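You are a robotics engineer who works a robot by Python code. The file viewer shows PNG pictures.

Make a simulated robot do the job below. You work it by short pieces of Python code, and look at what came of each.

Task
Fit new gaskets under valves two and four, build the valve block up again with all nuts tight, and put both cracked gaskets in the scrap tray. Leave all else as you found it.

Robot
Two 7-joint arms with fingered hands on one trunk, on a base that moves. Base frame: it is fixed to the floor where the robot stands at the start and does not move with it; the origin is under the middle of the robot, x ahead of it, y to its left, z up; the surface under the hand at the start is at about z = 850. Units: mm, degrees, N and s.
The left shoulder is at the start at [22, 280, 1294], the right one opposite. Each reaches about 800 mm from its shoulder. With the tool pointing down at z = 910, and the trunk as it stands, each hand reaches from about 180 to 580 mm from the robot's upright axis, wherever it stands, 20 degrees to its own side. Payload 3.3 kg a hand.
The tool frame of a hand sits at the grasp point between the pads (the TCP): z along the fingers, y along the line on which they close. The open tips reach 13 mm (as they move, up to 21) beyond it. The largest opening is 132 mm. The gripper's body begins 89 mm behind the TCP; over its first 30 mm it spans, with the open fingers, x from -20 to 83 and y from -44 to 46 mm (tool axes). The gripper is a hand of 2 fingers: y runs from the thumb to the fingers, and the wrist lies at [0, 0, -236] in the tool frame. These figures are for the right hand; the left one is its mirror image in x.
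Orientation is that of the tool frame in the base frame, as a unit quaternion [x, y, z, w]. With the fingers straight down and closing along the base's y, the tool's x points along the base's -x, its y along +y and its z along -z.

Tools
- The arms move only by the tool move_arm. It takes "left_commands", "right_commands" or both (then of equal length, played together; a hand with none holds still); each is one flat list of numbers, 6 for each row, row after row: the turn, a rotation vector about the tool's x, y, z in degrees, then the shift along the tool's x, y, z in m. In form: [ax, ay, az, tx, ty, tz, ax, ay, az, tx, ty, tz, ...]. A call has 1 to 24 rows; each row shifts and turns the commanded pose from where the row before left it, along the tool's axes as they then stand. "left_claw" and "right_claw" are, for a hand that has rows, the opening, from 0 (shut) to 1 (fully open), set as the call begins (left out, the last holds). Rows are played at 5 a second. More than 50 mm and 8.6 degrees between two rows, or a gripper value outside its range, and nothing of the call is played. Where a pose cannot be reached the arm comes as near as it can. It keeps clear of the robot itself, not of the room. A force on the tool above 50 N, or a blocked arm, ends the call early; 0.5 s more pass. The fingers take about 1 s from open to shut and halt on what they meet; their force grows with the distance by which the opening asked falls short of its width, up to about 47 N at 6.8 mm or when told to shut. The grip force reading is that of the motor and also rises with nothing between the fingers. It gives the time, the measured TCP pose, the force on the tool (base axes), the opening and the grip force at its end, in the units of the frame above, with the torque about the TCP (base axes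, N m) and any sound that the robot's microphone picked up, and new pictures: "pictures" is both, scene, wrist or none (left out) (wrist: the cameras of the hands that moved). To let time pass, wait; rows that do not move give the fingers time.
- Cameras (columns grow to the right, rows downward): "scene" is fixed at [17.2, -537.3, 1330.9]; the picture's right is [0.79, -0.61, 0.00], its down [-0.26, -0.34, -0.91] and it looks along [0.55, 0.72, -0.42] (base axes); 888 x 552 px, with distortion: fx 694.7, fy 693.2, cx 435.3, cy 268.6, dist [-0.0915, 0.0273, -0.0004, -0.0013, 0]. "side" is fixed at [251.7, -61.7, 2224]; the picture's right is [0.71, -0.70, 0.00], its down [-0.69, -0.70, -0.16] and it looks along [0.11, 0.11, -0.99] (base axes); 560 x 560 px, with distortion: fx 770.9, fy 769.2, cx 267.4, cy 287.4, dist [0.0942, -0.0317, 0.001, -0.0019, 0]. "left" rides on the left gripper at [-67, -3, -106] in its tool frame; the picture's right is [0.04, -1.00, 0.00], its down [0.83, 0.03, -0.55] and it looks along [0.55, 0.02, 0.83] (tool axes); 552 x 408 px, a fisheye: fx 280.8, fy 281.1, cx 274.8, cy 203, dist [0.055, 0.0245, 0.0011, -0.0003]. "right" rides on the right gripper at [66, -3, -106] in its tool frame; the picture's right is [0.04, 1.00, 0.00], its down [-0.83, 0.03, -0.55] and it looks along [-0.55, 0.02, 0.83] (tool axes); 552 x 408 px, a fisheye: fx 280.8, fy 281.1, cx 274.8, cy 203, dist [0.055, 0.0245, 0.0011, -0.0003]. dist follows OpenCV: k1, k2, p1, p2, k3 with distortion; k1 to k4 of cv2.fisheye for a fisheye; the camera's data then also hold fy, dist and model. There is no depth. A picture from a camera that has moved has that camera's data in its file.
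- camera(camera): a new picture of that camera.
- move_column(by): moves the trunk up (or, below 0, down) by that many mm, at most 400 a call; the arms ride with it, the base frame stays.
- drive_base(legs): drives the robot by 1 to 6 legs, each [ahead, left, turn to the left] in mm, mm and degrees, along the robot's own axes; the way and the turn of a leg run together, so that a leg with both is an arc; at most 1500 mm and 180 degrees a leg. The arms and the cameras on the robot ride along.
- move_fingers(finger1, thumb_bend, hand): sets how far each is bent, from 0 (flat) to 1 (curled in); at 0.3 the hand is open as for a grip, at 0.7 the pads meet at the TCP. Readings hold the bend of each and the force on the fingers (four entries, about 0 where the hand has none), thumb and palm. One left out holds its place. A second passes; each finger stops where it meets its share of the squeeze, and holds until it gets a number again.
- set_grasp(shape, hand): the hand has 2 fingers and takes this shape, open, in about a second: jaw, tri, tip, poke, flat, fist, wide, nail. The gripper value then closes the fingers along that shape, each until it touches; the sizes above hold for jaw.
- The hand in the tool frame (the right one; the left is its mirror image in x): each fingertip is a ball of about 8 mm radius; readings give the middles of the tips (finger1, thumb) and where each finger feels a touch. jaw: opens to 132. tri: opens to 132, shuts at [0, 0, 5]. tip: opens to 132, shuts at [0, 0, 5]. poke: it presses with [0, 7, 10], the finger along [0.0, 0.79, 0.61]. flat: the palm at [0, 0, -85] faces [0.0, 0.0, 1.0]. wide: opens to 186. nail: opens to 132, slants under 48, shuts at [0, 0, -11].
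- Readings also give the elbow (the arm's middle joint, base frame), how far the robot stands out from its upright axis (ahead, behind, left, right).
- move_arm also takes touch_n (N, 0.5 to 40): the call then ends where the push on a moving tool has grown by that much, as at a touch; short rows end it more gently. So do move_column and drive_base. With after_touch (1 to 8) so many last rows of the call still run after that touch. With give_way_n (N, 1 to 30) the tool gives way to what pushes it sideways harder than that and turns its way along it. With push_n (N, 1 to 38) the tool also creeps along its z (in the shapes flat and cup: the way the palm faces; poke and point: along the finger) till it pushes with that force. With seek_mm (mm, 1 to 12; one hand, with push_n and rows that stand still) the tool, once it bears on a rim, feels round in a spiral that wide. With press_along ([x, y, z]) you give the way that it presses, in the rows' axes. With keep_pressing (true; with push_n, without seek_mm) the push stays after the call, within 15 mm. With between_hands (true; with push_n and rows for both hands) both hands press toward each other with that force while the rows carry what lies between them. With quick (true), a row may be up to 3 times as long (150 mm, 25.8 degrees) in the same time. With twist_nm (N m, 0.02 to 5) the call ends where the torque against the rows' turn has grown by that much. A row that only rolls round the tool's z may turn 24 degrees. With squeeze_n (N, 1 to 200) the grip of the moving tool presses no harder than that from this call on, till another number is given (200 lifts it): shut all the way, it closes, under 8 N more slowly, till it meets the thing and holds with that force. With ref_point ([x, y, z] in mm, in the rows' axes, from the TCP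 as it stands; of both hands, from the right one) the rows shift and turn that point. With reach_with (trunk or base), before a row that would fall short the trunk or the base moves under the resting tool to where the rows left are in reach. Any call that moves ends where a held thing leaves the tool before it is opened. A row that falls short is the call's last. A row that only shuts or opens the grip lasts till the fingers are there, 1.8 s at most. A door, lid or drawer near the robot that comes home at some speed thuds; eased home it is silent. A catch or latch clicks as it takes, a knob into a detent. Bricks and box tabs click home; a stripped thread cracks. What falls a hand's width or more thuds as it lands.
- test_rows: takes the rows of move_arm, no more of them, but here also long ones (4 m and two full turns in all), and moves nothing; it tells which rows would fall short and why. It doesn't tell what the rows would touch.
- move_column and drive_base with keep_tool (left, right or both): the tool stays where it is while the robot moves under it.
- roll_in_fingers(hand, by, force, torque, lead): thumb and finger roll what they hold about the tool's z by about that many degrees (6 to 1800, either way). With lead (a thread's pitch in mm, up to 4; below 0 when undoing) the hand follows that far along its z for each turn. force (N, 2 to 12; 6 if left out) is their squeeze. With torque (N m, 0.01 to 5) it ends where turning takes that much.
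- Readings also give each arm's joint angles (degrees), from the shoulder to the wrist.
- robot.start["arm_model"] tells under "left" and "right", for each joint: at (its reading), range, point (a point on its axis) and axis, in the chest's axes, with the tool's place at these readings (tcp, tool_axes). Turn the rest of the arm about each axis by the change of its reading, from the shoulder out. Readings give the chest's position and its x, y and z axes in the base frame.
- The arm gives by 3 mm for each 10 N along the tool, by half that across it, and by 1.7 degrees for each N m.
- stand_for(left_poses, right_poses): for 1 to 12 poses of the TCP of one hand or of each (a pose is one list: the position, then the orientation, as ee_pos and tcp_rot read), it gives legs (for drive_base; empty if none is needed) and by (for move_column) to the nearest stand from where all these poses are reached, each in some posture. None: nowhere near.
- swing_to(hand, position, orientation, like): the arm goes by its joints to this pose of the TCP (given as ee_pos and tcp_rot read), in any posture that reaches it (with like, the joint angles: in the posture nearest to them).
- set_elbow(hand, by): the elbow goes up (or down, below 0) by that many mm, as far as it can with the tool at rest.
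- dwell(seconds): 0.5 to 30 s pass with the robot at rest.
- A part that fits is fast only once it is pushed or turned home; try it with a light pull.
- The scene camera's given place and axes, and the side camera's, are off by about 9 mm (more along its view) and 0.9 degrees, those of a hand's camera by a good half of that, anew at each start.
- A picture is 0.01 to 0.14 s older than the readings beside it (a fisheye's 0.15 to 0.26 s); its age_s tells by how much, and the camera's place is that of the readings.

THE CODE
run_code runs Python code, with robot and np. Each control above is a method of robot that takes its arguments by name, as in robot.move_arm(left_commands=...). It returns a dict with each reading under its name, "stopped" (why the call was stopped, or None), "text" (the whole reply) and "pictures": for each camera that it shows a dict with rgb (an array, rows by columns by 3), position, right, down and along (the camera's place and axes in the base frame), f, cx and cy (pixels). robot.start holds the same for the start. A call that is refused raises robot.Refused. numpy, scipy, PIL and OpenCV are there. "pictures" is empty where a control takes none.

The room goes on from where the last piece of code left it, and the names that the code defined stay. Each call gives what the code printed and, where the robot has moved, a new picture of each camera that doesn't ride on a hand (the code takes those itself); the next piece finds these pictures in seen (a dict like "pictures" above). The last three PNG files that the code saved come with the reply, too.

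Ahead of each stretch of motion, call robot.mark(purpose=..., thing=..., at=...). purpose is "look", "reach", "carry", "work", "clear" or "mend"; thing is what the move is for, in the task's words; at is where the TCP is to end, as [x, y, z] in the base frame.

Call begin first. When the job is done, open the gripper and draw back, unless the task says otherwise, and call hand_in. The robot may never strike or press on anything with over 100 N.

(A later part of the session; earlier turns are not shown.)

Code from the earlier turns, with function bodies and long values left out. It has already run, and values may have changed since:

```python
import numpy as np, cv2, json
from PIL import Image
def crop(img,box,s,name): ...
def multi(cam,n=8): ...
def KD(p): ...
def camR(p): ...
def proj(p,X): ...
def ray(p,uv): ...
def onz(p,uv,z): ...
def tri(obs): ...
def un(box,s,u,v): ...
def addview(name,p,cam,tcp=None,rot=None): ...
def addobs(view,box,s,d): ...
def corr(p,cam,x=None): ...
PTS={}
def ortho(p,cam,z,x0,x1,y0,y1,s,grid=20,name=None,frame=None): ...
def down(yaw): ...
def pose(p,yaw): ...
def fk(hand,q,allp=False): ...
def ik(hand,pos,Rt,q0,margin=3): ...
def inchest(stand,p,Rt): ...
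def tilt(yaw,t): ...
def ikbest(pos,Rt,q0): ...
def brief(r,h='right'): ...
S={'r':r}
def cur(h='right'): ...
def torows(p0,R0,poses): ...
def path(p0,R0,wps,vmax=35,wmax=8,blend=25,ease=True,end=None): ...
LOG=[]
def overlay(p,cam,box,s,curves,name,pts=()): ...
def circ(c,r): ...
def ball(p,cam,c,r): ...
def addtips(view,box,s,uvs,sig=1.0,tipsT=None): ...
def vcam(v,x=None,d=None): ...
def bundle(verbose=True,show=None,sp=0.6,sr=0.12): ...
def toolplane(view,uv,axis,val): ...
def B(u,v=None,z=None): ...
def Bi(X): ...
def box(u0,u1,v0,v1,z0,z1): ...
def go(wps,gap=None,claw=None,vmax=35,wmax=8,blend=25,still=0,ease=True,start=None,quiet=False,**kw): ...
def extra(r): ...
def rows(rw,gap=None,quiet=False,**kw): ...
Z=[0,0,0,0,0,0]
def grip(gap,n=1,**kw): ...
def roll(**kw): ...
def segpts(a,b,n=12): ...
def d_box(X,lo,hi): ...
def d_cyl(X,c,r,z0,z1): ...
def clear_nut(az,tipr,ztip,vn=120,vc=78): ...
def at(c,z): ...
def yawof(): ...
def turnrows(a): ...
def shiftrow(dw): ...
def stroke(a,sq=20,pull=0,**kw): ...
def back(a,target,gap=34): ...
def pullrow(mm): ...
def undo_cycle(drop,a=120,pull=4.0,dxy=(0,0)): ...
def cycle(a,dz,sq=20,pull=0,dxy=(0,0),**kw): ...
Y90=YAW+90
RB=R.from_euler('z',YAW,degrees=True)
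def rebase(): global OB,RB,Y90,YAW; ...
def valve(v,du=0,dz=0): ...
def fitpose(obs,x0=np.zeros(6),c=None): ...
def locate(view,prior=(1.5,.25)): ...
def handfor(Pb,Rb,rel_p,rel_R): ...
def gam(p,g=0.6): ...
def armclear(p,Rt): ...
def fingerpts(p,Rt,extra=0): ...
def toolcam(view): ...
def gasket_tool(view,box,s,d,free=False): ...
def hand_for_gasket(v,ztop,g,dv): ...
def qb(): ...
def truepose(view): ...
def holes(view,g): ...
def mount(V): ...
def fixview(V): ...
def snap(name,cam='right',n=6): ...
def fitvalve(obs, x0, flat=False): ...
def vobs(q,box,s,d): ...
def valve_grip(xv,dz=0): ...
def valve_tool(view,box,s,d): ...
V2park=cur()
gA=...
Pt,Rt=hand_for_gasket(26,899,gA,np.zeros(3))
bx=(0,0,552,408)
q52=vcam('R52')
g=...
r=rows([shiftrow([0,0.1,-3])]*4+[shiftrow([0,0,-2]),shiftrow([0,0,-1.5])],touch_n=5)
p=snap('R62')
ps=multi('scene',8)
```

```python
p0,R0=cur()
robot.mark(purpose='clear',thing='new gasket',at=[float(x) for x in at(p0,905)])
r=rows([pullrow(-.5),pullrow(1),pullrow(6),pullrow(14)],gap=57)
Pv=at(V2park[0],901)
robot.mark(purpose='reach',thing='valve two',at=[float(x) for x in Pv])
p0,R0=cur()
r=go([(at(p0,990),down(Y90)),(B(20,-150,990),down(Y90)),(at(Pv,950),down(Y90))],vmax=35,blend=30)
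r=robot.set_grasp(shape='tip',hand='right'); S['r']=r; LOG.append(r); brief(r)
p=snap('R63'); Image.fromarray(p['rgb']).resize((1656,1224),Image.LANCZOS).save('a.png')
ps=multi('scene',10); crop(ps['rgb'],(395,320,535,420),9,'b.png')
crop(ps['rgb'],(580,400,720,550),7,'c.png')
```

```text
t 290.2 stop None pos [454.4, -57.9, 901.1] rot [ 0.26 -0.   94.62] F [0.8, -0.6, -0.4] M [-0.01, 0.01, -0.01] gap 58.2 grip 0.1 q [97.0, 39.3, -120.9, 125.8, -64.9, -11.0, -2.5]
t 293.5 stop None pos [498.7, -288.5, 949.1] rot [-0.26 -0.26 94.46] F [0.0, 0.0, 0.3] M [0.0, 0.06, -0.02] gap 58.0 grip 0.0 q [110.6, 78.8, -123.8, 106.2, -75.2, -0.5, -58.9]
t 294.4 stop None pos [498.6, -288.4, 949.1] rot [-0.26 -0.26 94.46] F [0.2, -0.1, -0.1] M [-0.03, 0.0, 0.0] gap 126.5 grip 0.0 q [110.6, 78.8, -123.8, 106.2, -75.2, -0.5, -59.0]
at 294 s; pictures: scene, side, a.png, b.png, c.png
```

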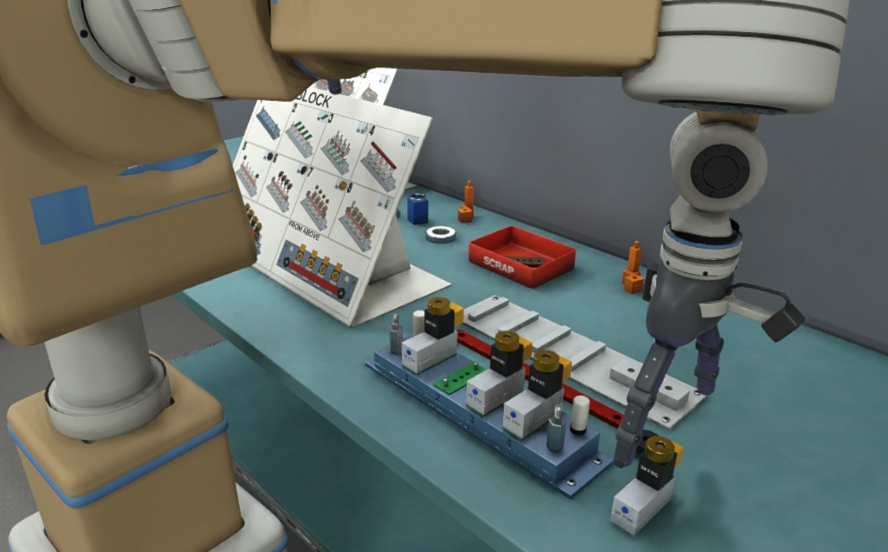

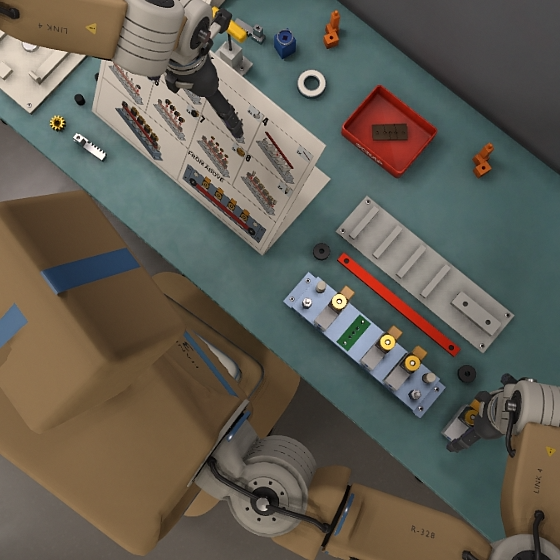

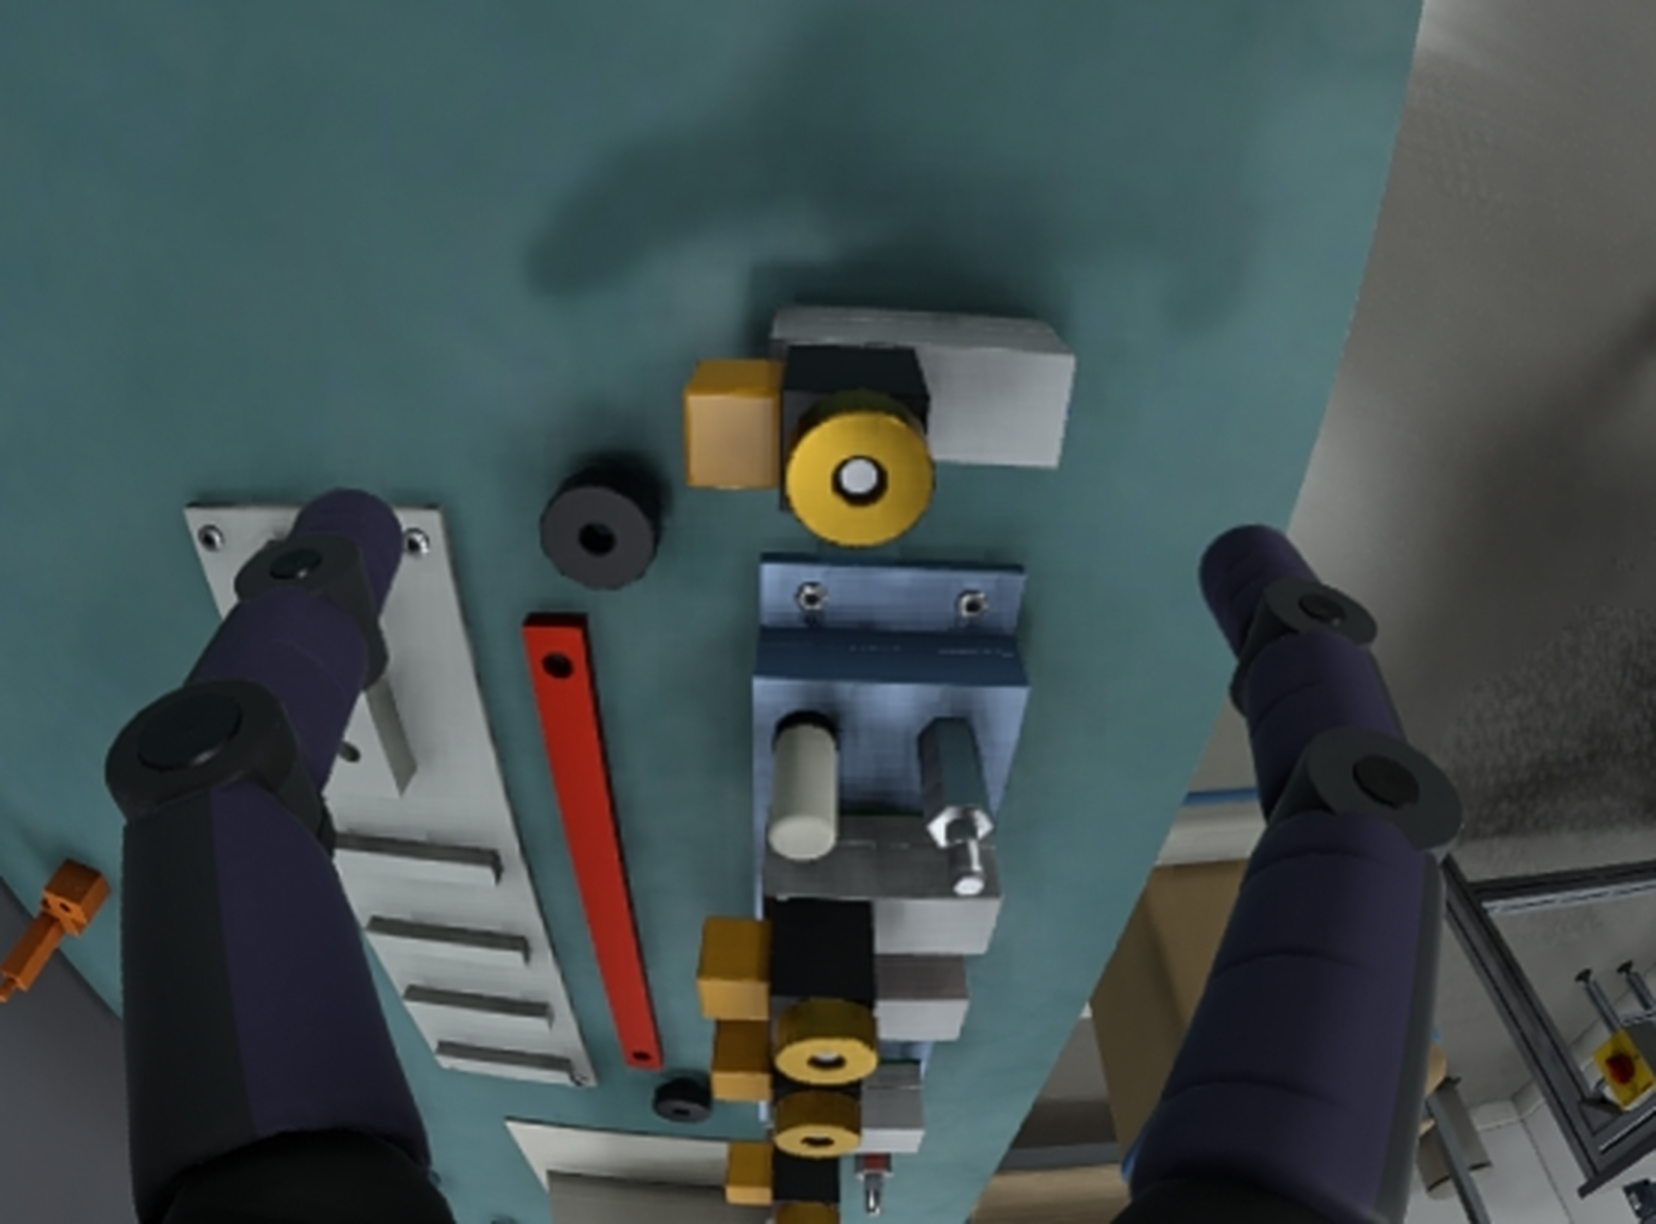

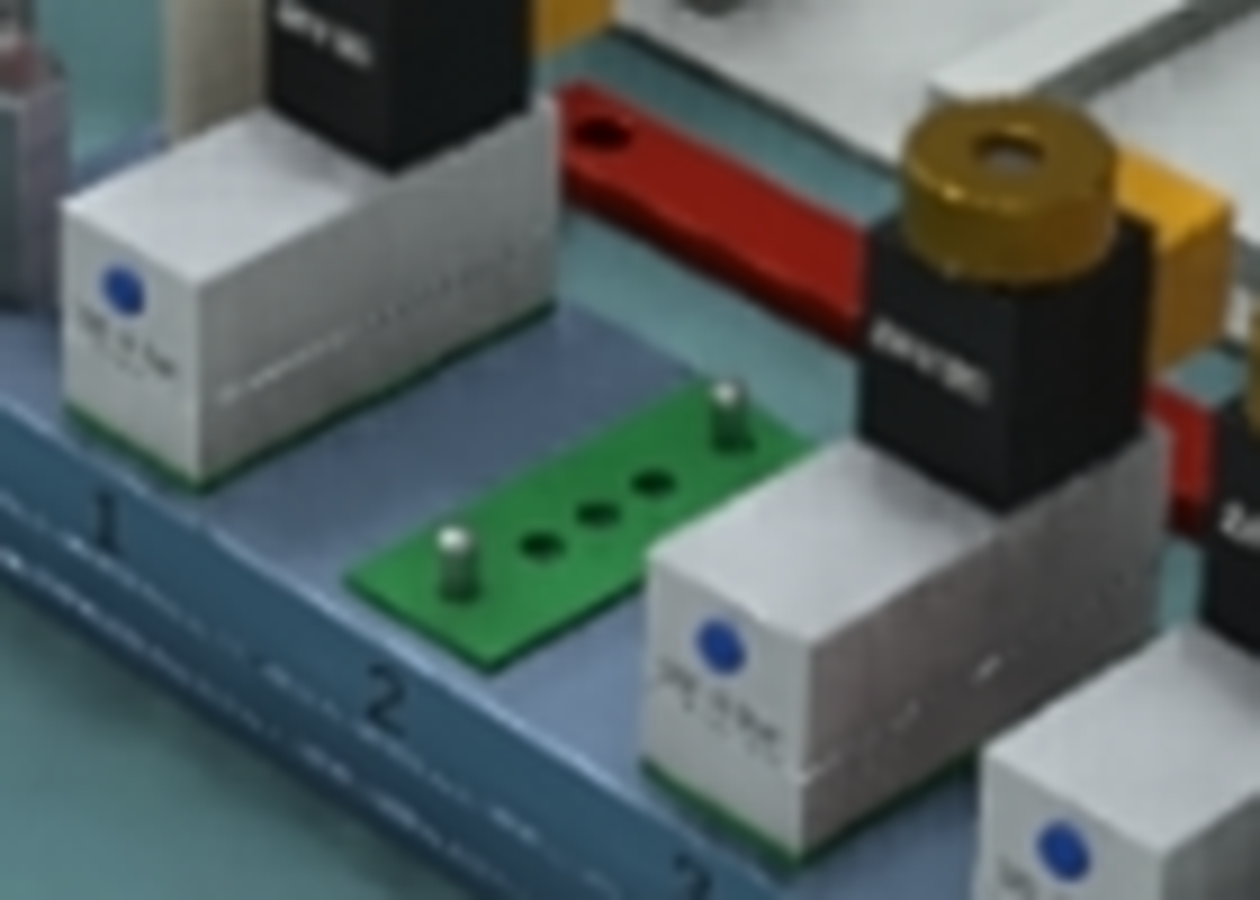

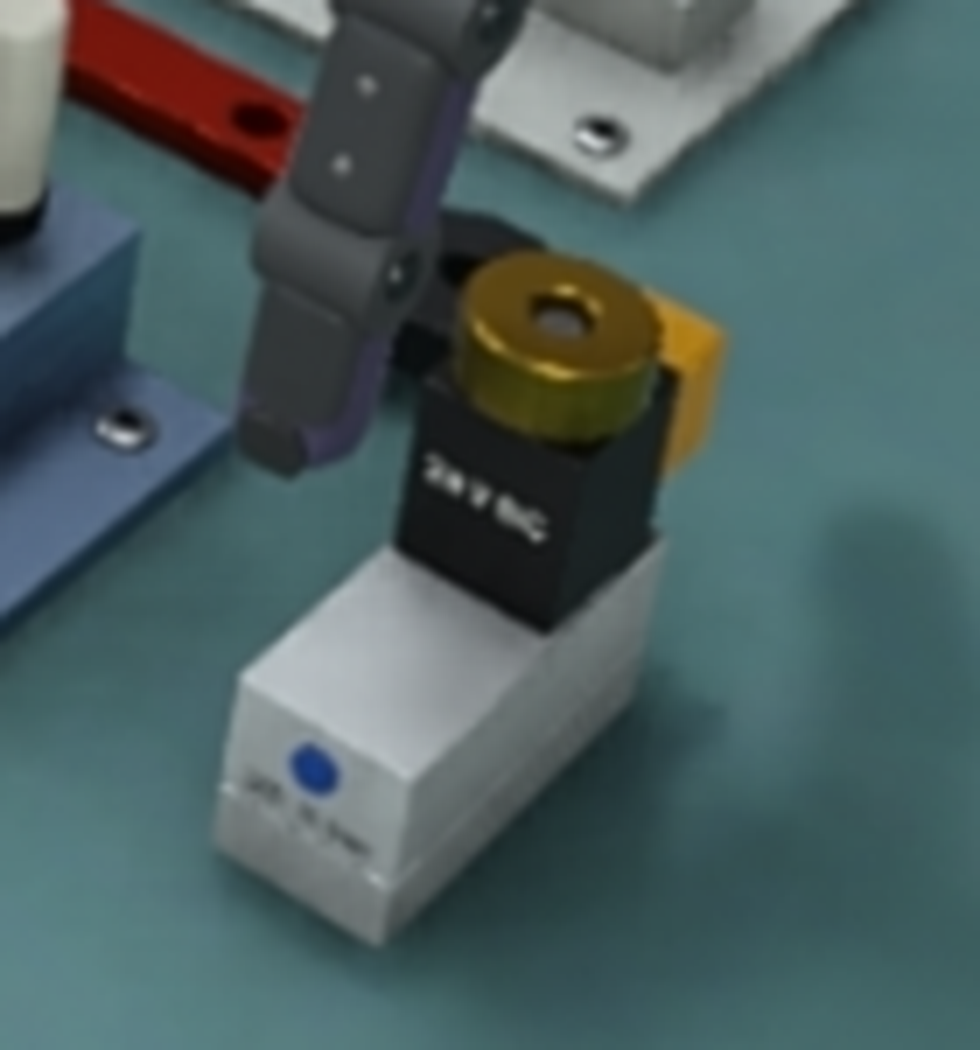

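```python
bx=(0,0,552,408)
vp,vR=valve_tool('R63',bx,3,{'tfl':(1059,467),'tfr':(1075,355),'bfr':(1046,322),'trr':(769,340),'brr':(779,308),'nut':(860,481)})
addobs('R63',bx,3,{'stR':(968,885),'sR':(802,837),'bRf':(972,605),'bRr':(812,597),'c4':(827,1060),'c3':(818,1140),'tRf':(417,542),'tRr':(211,539)})
locate('R63',prior=(2.5,.3))
xv=fitvalve(vobs(vcam('R63'),bx,3,{'tfl':(1059,467),'tfr':(1075,355),'bfr':(1046,322),'trr':(769,340),'brr':(779,308),'nut':(860,481)}),[0,-212,850.6,0,0,0],flat=True)
Pg,Rg=valve_grip(xv,-0.5); print(Pg,Bi(Pg),truepose('R63')[0])
```

```text
R63 valve bottom in tool [ 1.24 23.68 99.92] rot [0.13 0.59 0.88] rms 0.43
R63 corr [ 0.44  1.53 -1.01 -0.17 -0.23 -0.06] rms px 0.27 true tcp in block [  23.46 -210.02  949.57]
valve at [   0.68 -211.79  850.36] rot [0.01 0.01 0.73] res [[0.3, -0.1], [1.0, 0.9], [-0.5, -0.3], [-0.1, 0.4], [-0.3, -0.3], [-0.1, -0.2]]
[ 498.38 -289.31  902.85] [  23.98 -211.49  902.85] [ 497.74 -287.89  949.57]
at 294 s; pictures: none, as the robot has not moved
```

```python
robot.mark(purpose='reach',thing='valve two',at=[float(x) for x in Pg])
r=go([(at(Pg,935),Rg),(Pg,Rg)],start=truepose('R63'),gap=56,vmax=14,blend=8)
print(Bi(cur()[0]))
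r=grip(0,2,squeeze_n=30)
assert 36<r['right_finger_gap']<43
robot.mark(purpose='carry',thing='valve two',at=[float(x) for x in B(23.3,26,935)])
r=rows([pullrow(5),pullrow(12),Z])
p=snap('R64'); crop(p['rgb'],(180,90,420,280),7,'a.png')
```

```text
t 295.9 stop None pos [500.2, -289.4, 903.6] rot [ 0.39  0.39 95.11] F [-0.7, -0.6, -0.2] M [0.0, 0.03, 0.0] gap 63.7 grip 2.4 q [101.7, 75.4, -125.9, 101.3, -65.2, -1.9, -61.1]
[  25.79 -211.73  903.6 ]
t 297.6 stop None pos [500.2, -289.3, 903.4] rot [ 0.39  0.39 95.11] F [0.5, -0.2, -0.2] M [0.0, 0.03, -0.01] gap 38.0 grip 30.0 q [101.7, 75.4, -126.0, 101.3, -65.1, -1.9, -61.1]
   tips [[0.2, 25.3, 3.7], [-0.4, -26.6, 4.7]] [28.4, 0.0, 0.1, 0.1, 28.1, 0.0]
t 298.6 stop None pos [499.1, -289.9, 922.0] rot [ 0.39  0.26 95.11] F [0.8, -0.8, -2.0] M [-0.01, -0.01, 0.0] gap 38.1 grip 30.0 q [104.5, 76.8, -124.4, 103.1, -69.3, -1.4, -60.7]
at 299 s; pictures: scene, side, a.png
```

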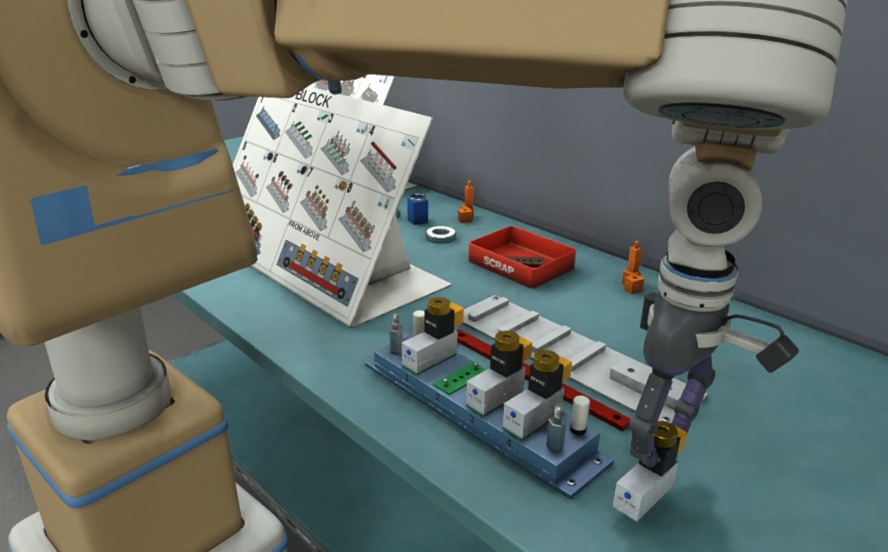

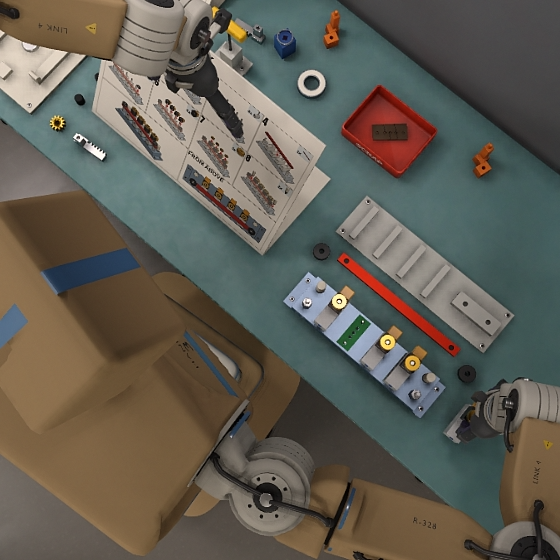

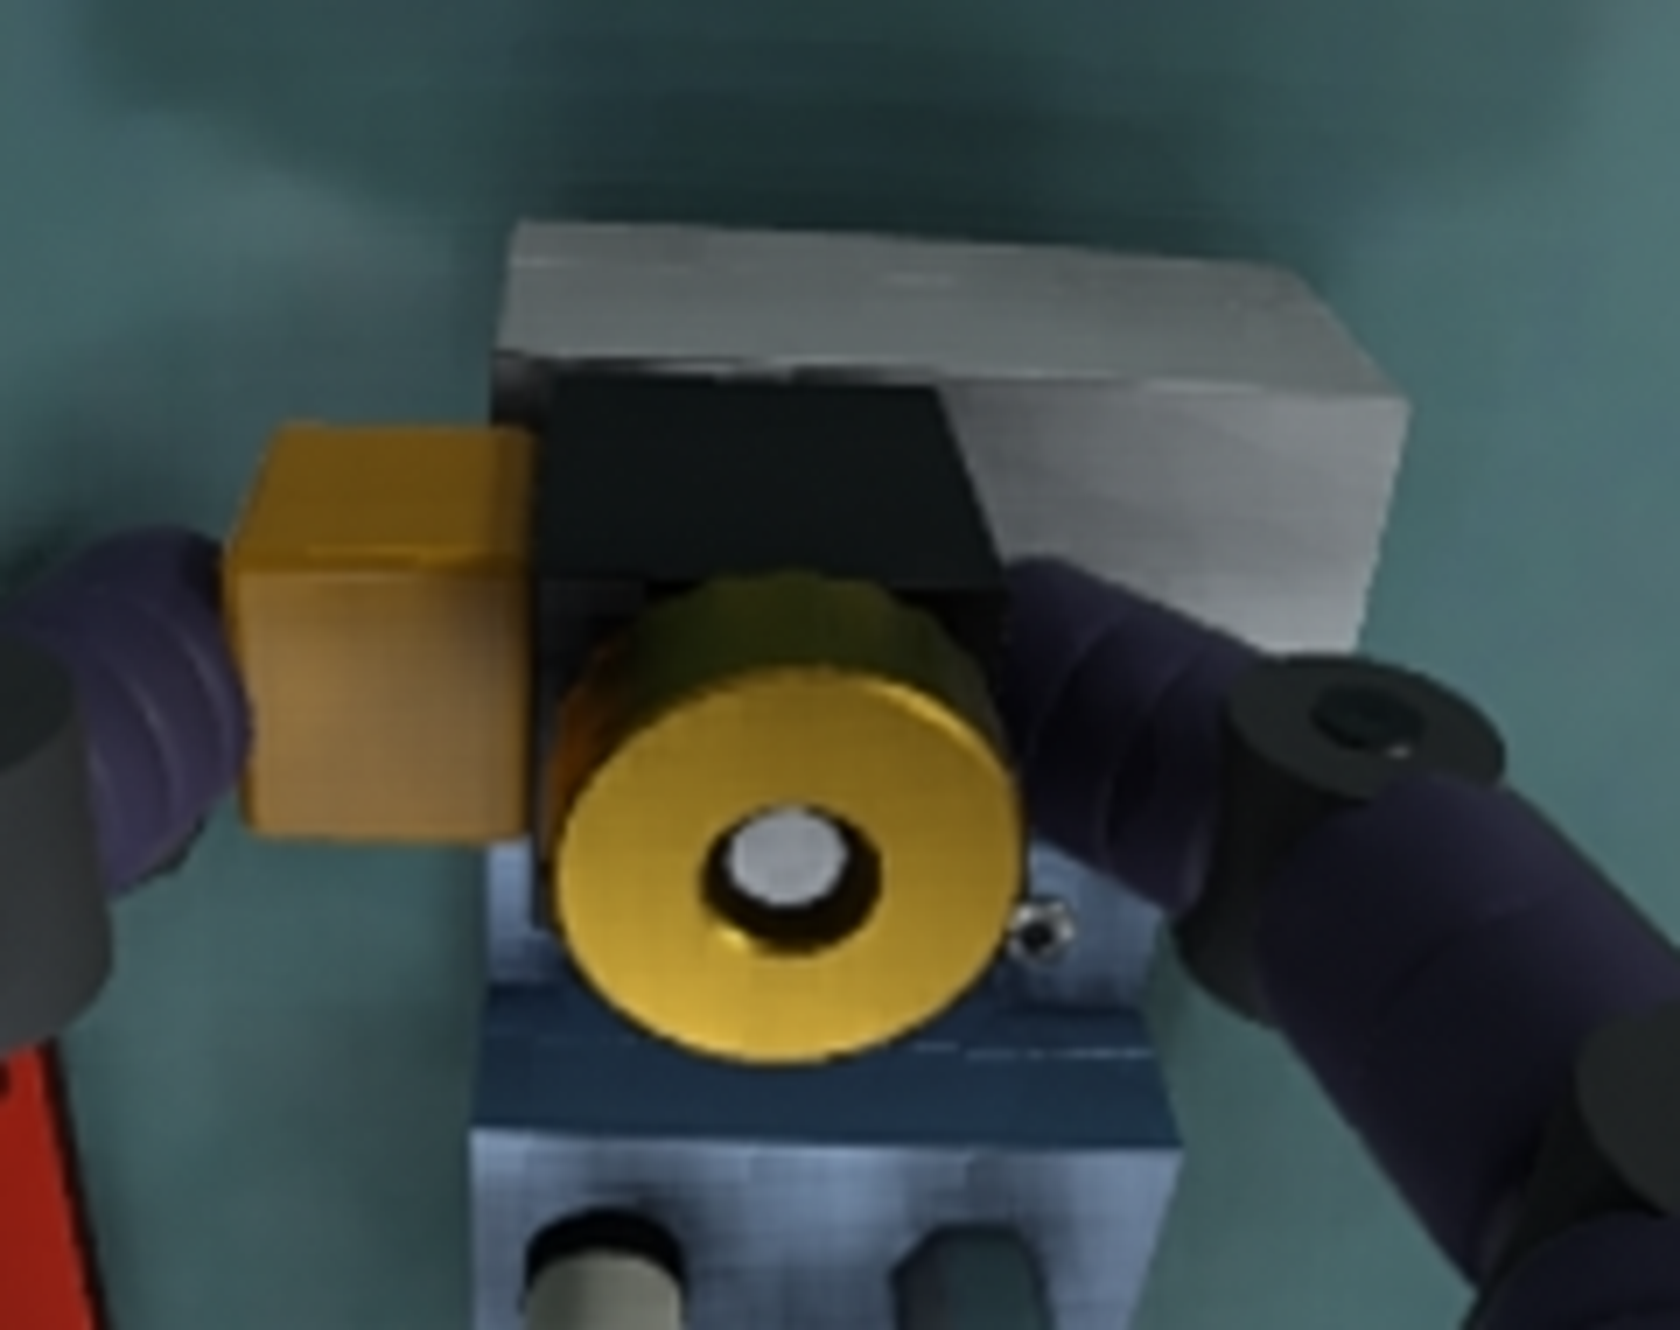

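```python
bx=(180,90,420,280)
VD={'tfr':(1412,402),'bfr':(1286,268),'trr':(493,354),'brr':(517,219),'nut':(792,880)}
vp,vR=valve_tool('R64',bx,7,VD)
Pt,Rt=handfor(B(0,26,898),RB,vp,vR); print(Bi(Pt),(Rt*down(0).inv()).as_rotvec(degrees=True))
tl=np.linalg.norm((Rt*down(Y90).inv()).as_rotvec(degrees=True)); assert tl<4
p0,R0=cur()
r=go([(at(p0,1000),R0),(B(23,-140,1026),Rt),(at(Pt,1026),Rt),(Pt,Rt)],vmax=35,blend=25,still=2)
print(Bi(cur()[0]))
p=snap('R65'); Image.fromarray(p['rgb']).resize((1656,1224),Image.LANCZOS).save('a.png')
ps=multi('scene',10); crop(ps['rgb'],(395,300,535,420),9,'b.png')
```

```text
R64 valve bottom in tool [ 0.77 22.47 54.41] rot [-0.42 -1.22 -0.14] rms 0.5
[ 23.62  26.43 951.92] [ 1.27  0.69 94.73]
t 301.5 stop None pos [479.4, -52.8, 950.7] rot [ 1.03  0.51 94.62] F [-0.4, 0.0, -2.0] M [0.0, -0.07, 0.03] gap 37.6 grip 30.7 q [103.7, 39.1, -119.2, 123.2, -66.8, -1.6, -4.3]
[ 24.02  25.78 950.7 ]
at 302 s; pictures: scene, side, a.png, b.png
```

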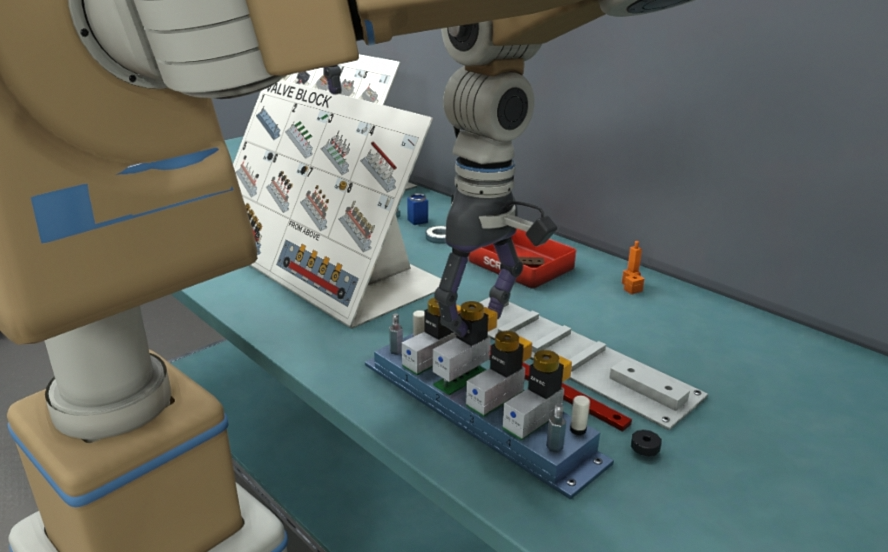

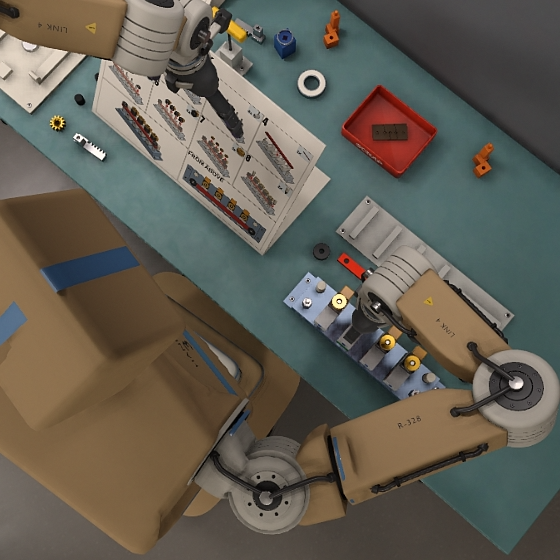

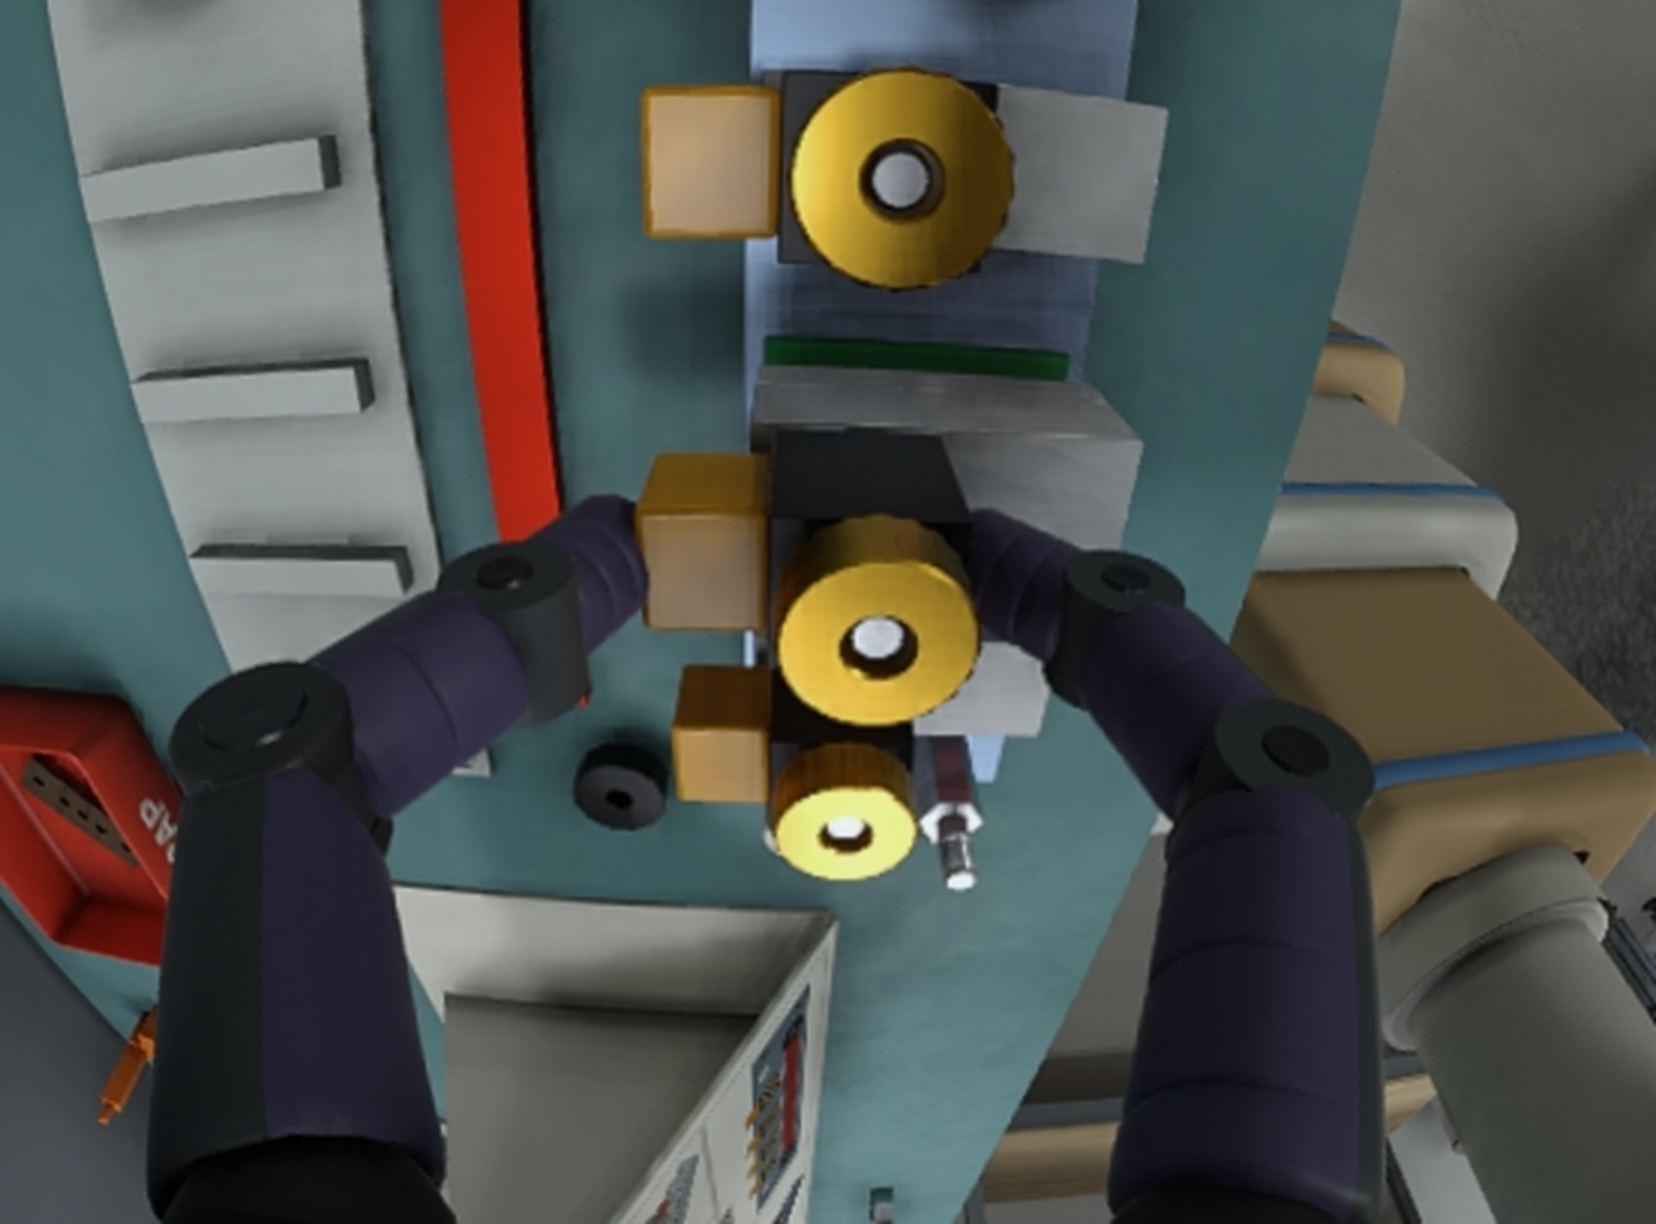

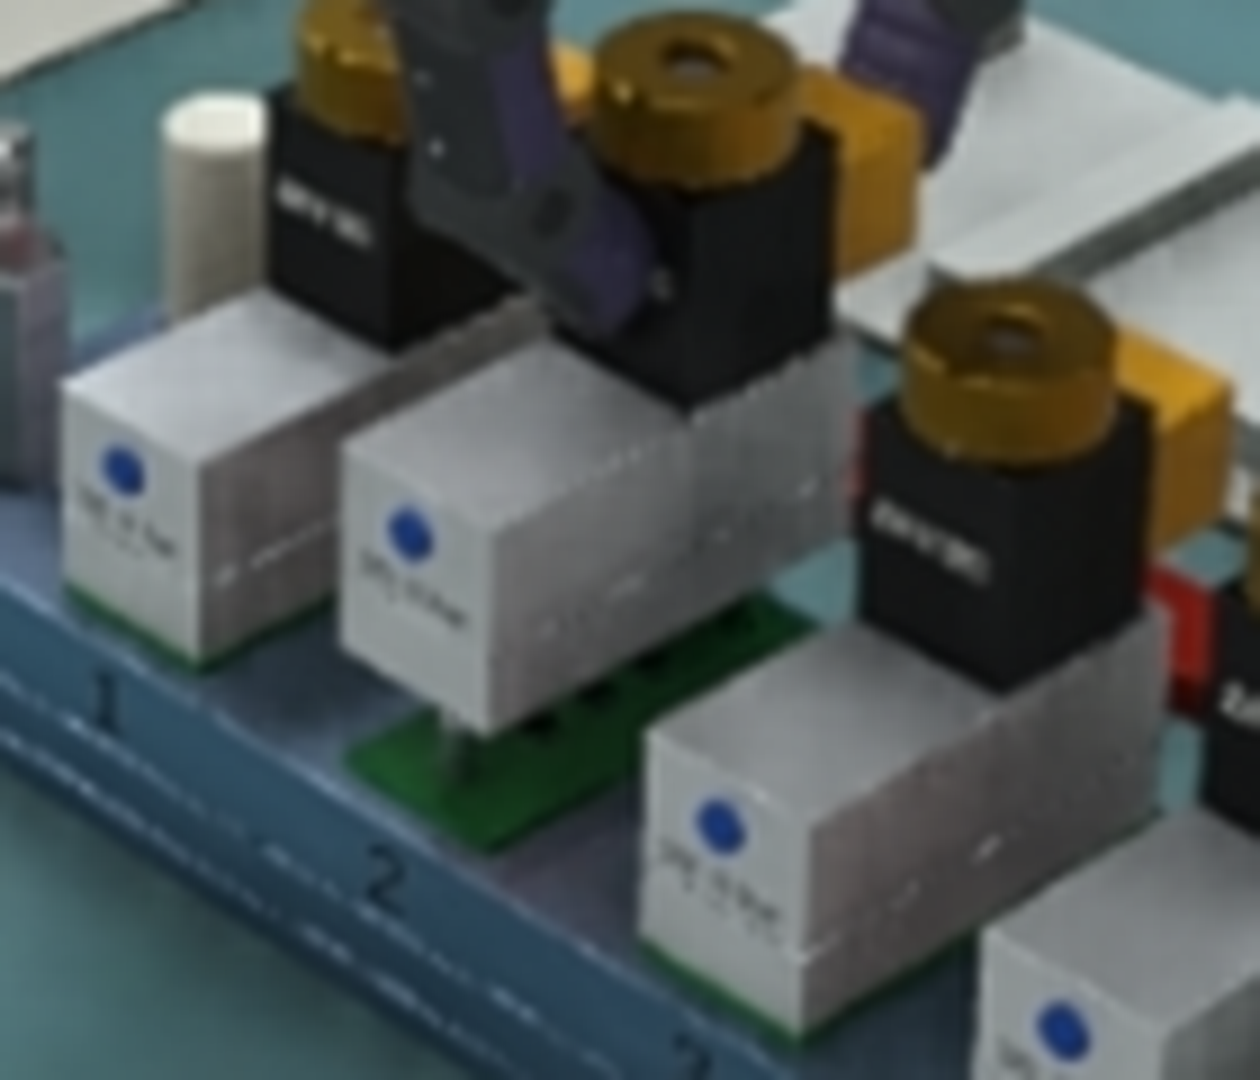

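```python
bx=(0,0,552,408)
PTS['g2f']=B(-31.6,13.3,882.6); PTS['g2r']=B(31.6,13.3,882.6)
addobs('R65',bx,3,{'w3a':(1168,111),'w3b':(1144,263),'w1b':(1040,736),'w3c':(903,180),'w1n':(846,837),'wst':(961,880),'g2f':(1069,355),'g2r':(765,339)})
locate('R65',prior=(2.5,.3))
ow=vobs(vcam('R65'),(180,90,420,280),7,VD)
os_=vobs(corr(ps,'scene'),(395,300,535,420),9,{'tfl':(340,441),'tfr':(497,533),'bfr':(489,737),'bfl':(339,643),'trr':(859,337),'nut':(695,64)})
x1=fitvalve(ow,[0,26,897,0,0,0]); x2=fitvalve(ow+os_,[0,26,897,0,0,0])
# reference: same scene fit on the seated neighbours
for v,d in ((-26,{'tfl':(646,731),'tfr':(812,830),'bfr':(802,1035),'bfl':(641,937),'trr':(1168,606),'nut':(1011,336)}),):
    fitvalve(vobs(corr(ps,'scene'),(395,300,535,420),9,d),[0,v,882.4,0,0,0],flat=True)
```

```text
R65 corr [-0.9  -1.29 -0.22  0.37  0.12  0.02] rms px 0.42 true tcp in block [ 23.2   26.4  950.47]
valve at [ -0.22  26.41 896.36] rot [ 0.31 -0.22 -0.17] res [[0.3, 1.1], [-0.0, -0.6], [-0.1, 0.6], [-0.2, -0.1], [0.0, -0.6]]
valve at [  0.01  26.09 897.35] rot [ 0.83 -0.28 -0.02] res [[0.8, 0.5], [0.1, -0.8], [-0.7, 0.3], [-0.7, -0.1], [-0.0, -1.0], [-0.0, -0.2], [-1.3, -0.8], [-1.0, 0.7], [-0.2, 1.3], [-0.2, -0.7], [-0.0, -0.2]]
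valve at [ -0.25 -26.52 882.28] rot [0.02 0.   0.84] res [[0.3, -0.1], [-0.3, -0.9], [-0.3, 1.0], [0.1, 1.3], [0.3, -0.4], [-0.1, -0.3]]
at 302 s; pictures: none, as the robot has not moved
```

```python
r=rows([shiftrow([0,0,-3.5])]*4+[shiftrow([0,0,-2])]*3,touch_n=8)
print(Bi(cur()[0]))
ps=multi('scene',12)
bx=(385,285,605,465)
cv=[]
for v in (78,26,-26,-78): cv+=box(-32,32,v-12.5,v+12.5,882.3,913.5)
overlay(ps,'scene',np.array(bx),6,cv,'a.png')
crop(ps['rgb'],bx,6,'b.png')
p=snap('R66'); Image.fromarray(p['rgb']).resize((1104,816),Image.LANCZOS).save('c.png')
```

```text
t 303.7 stop stopped in row 7 (right hand): the force on the tool changed by as much as was asked; the commanded pose now lies on the row's line, as far along as the tool got pos [479.8, -51.8, 935.2] rot [ 1.29  0.77 94.78] F [-2.2, -0.8, 0.0] M [0.01, 0.01, 0.02] gap 38.4 grip 29.9 q [99.9, 38.6, -119.4, 120.6, -65.8, -4.3, -6.2]
   > stopped in row 7 (right hand): the force on the tool changed by as much as was asked; the commanded pose now lies on the row's line, as far along as the tool got
[ 24.49  26.74 935.2 ]
at 304 s; pictures: scene, side, a.png, b.png, c.png
```

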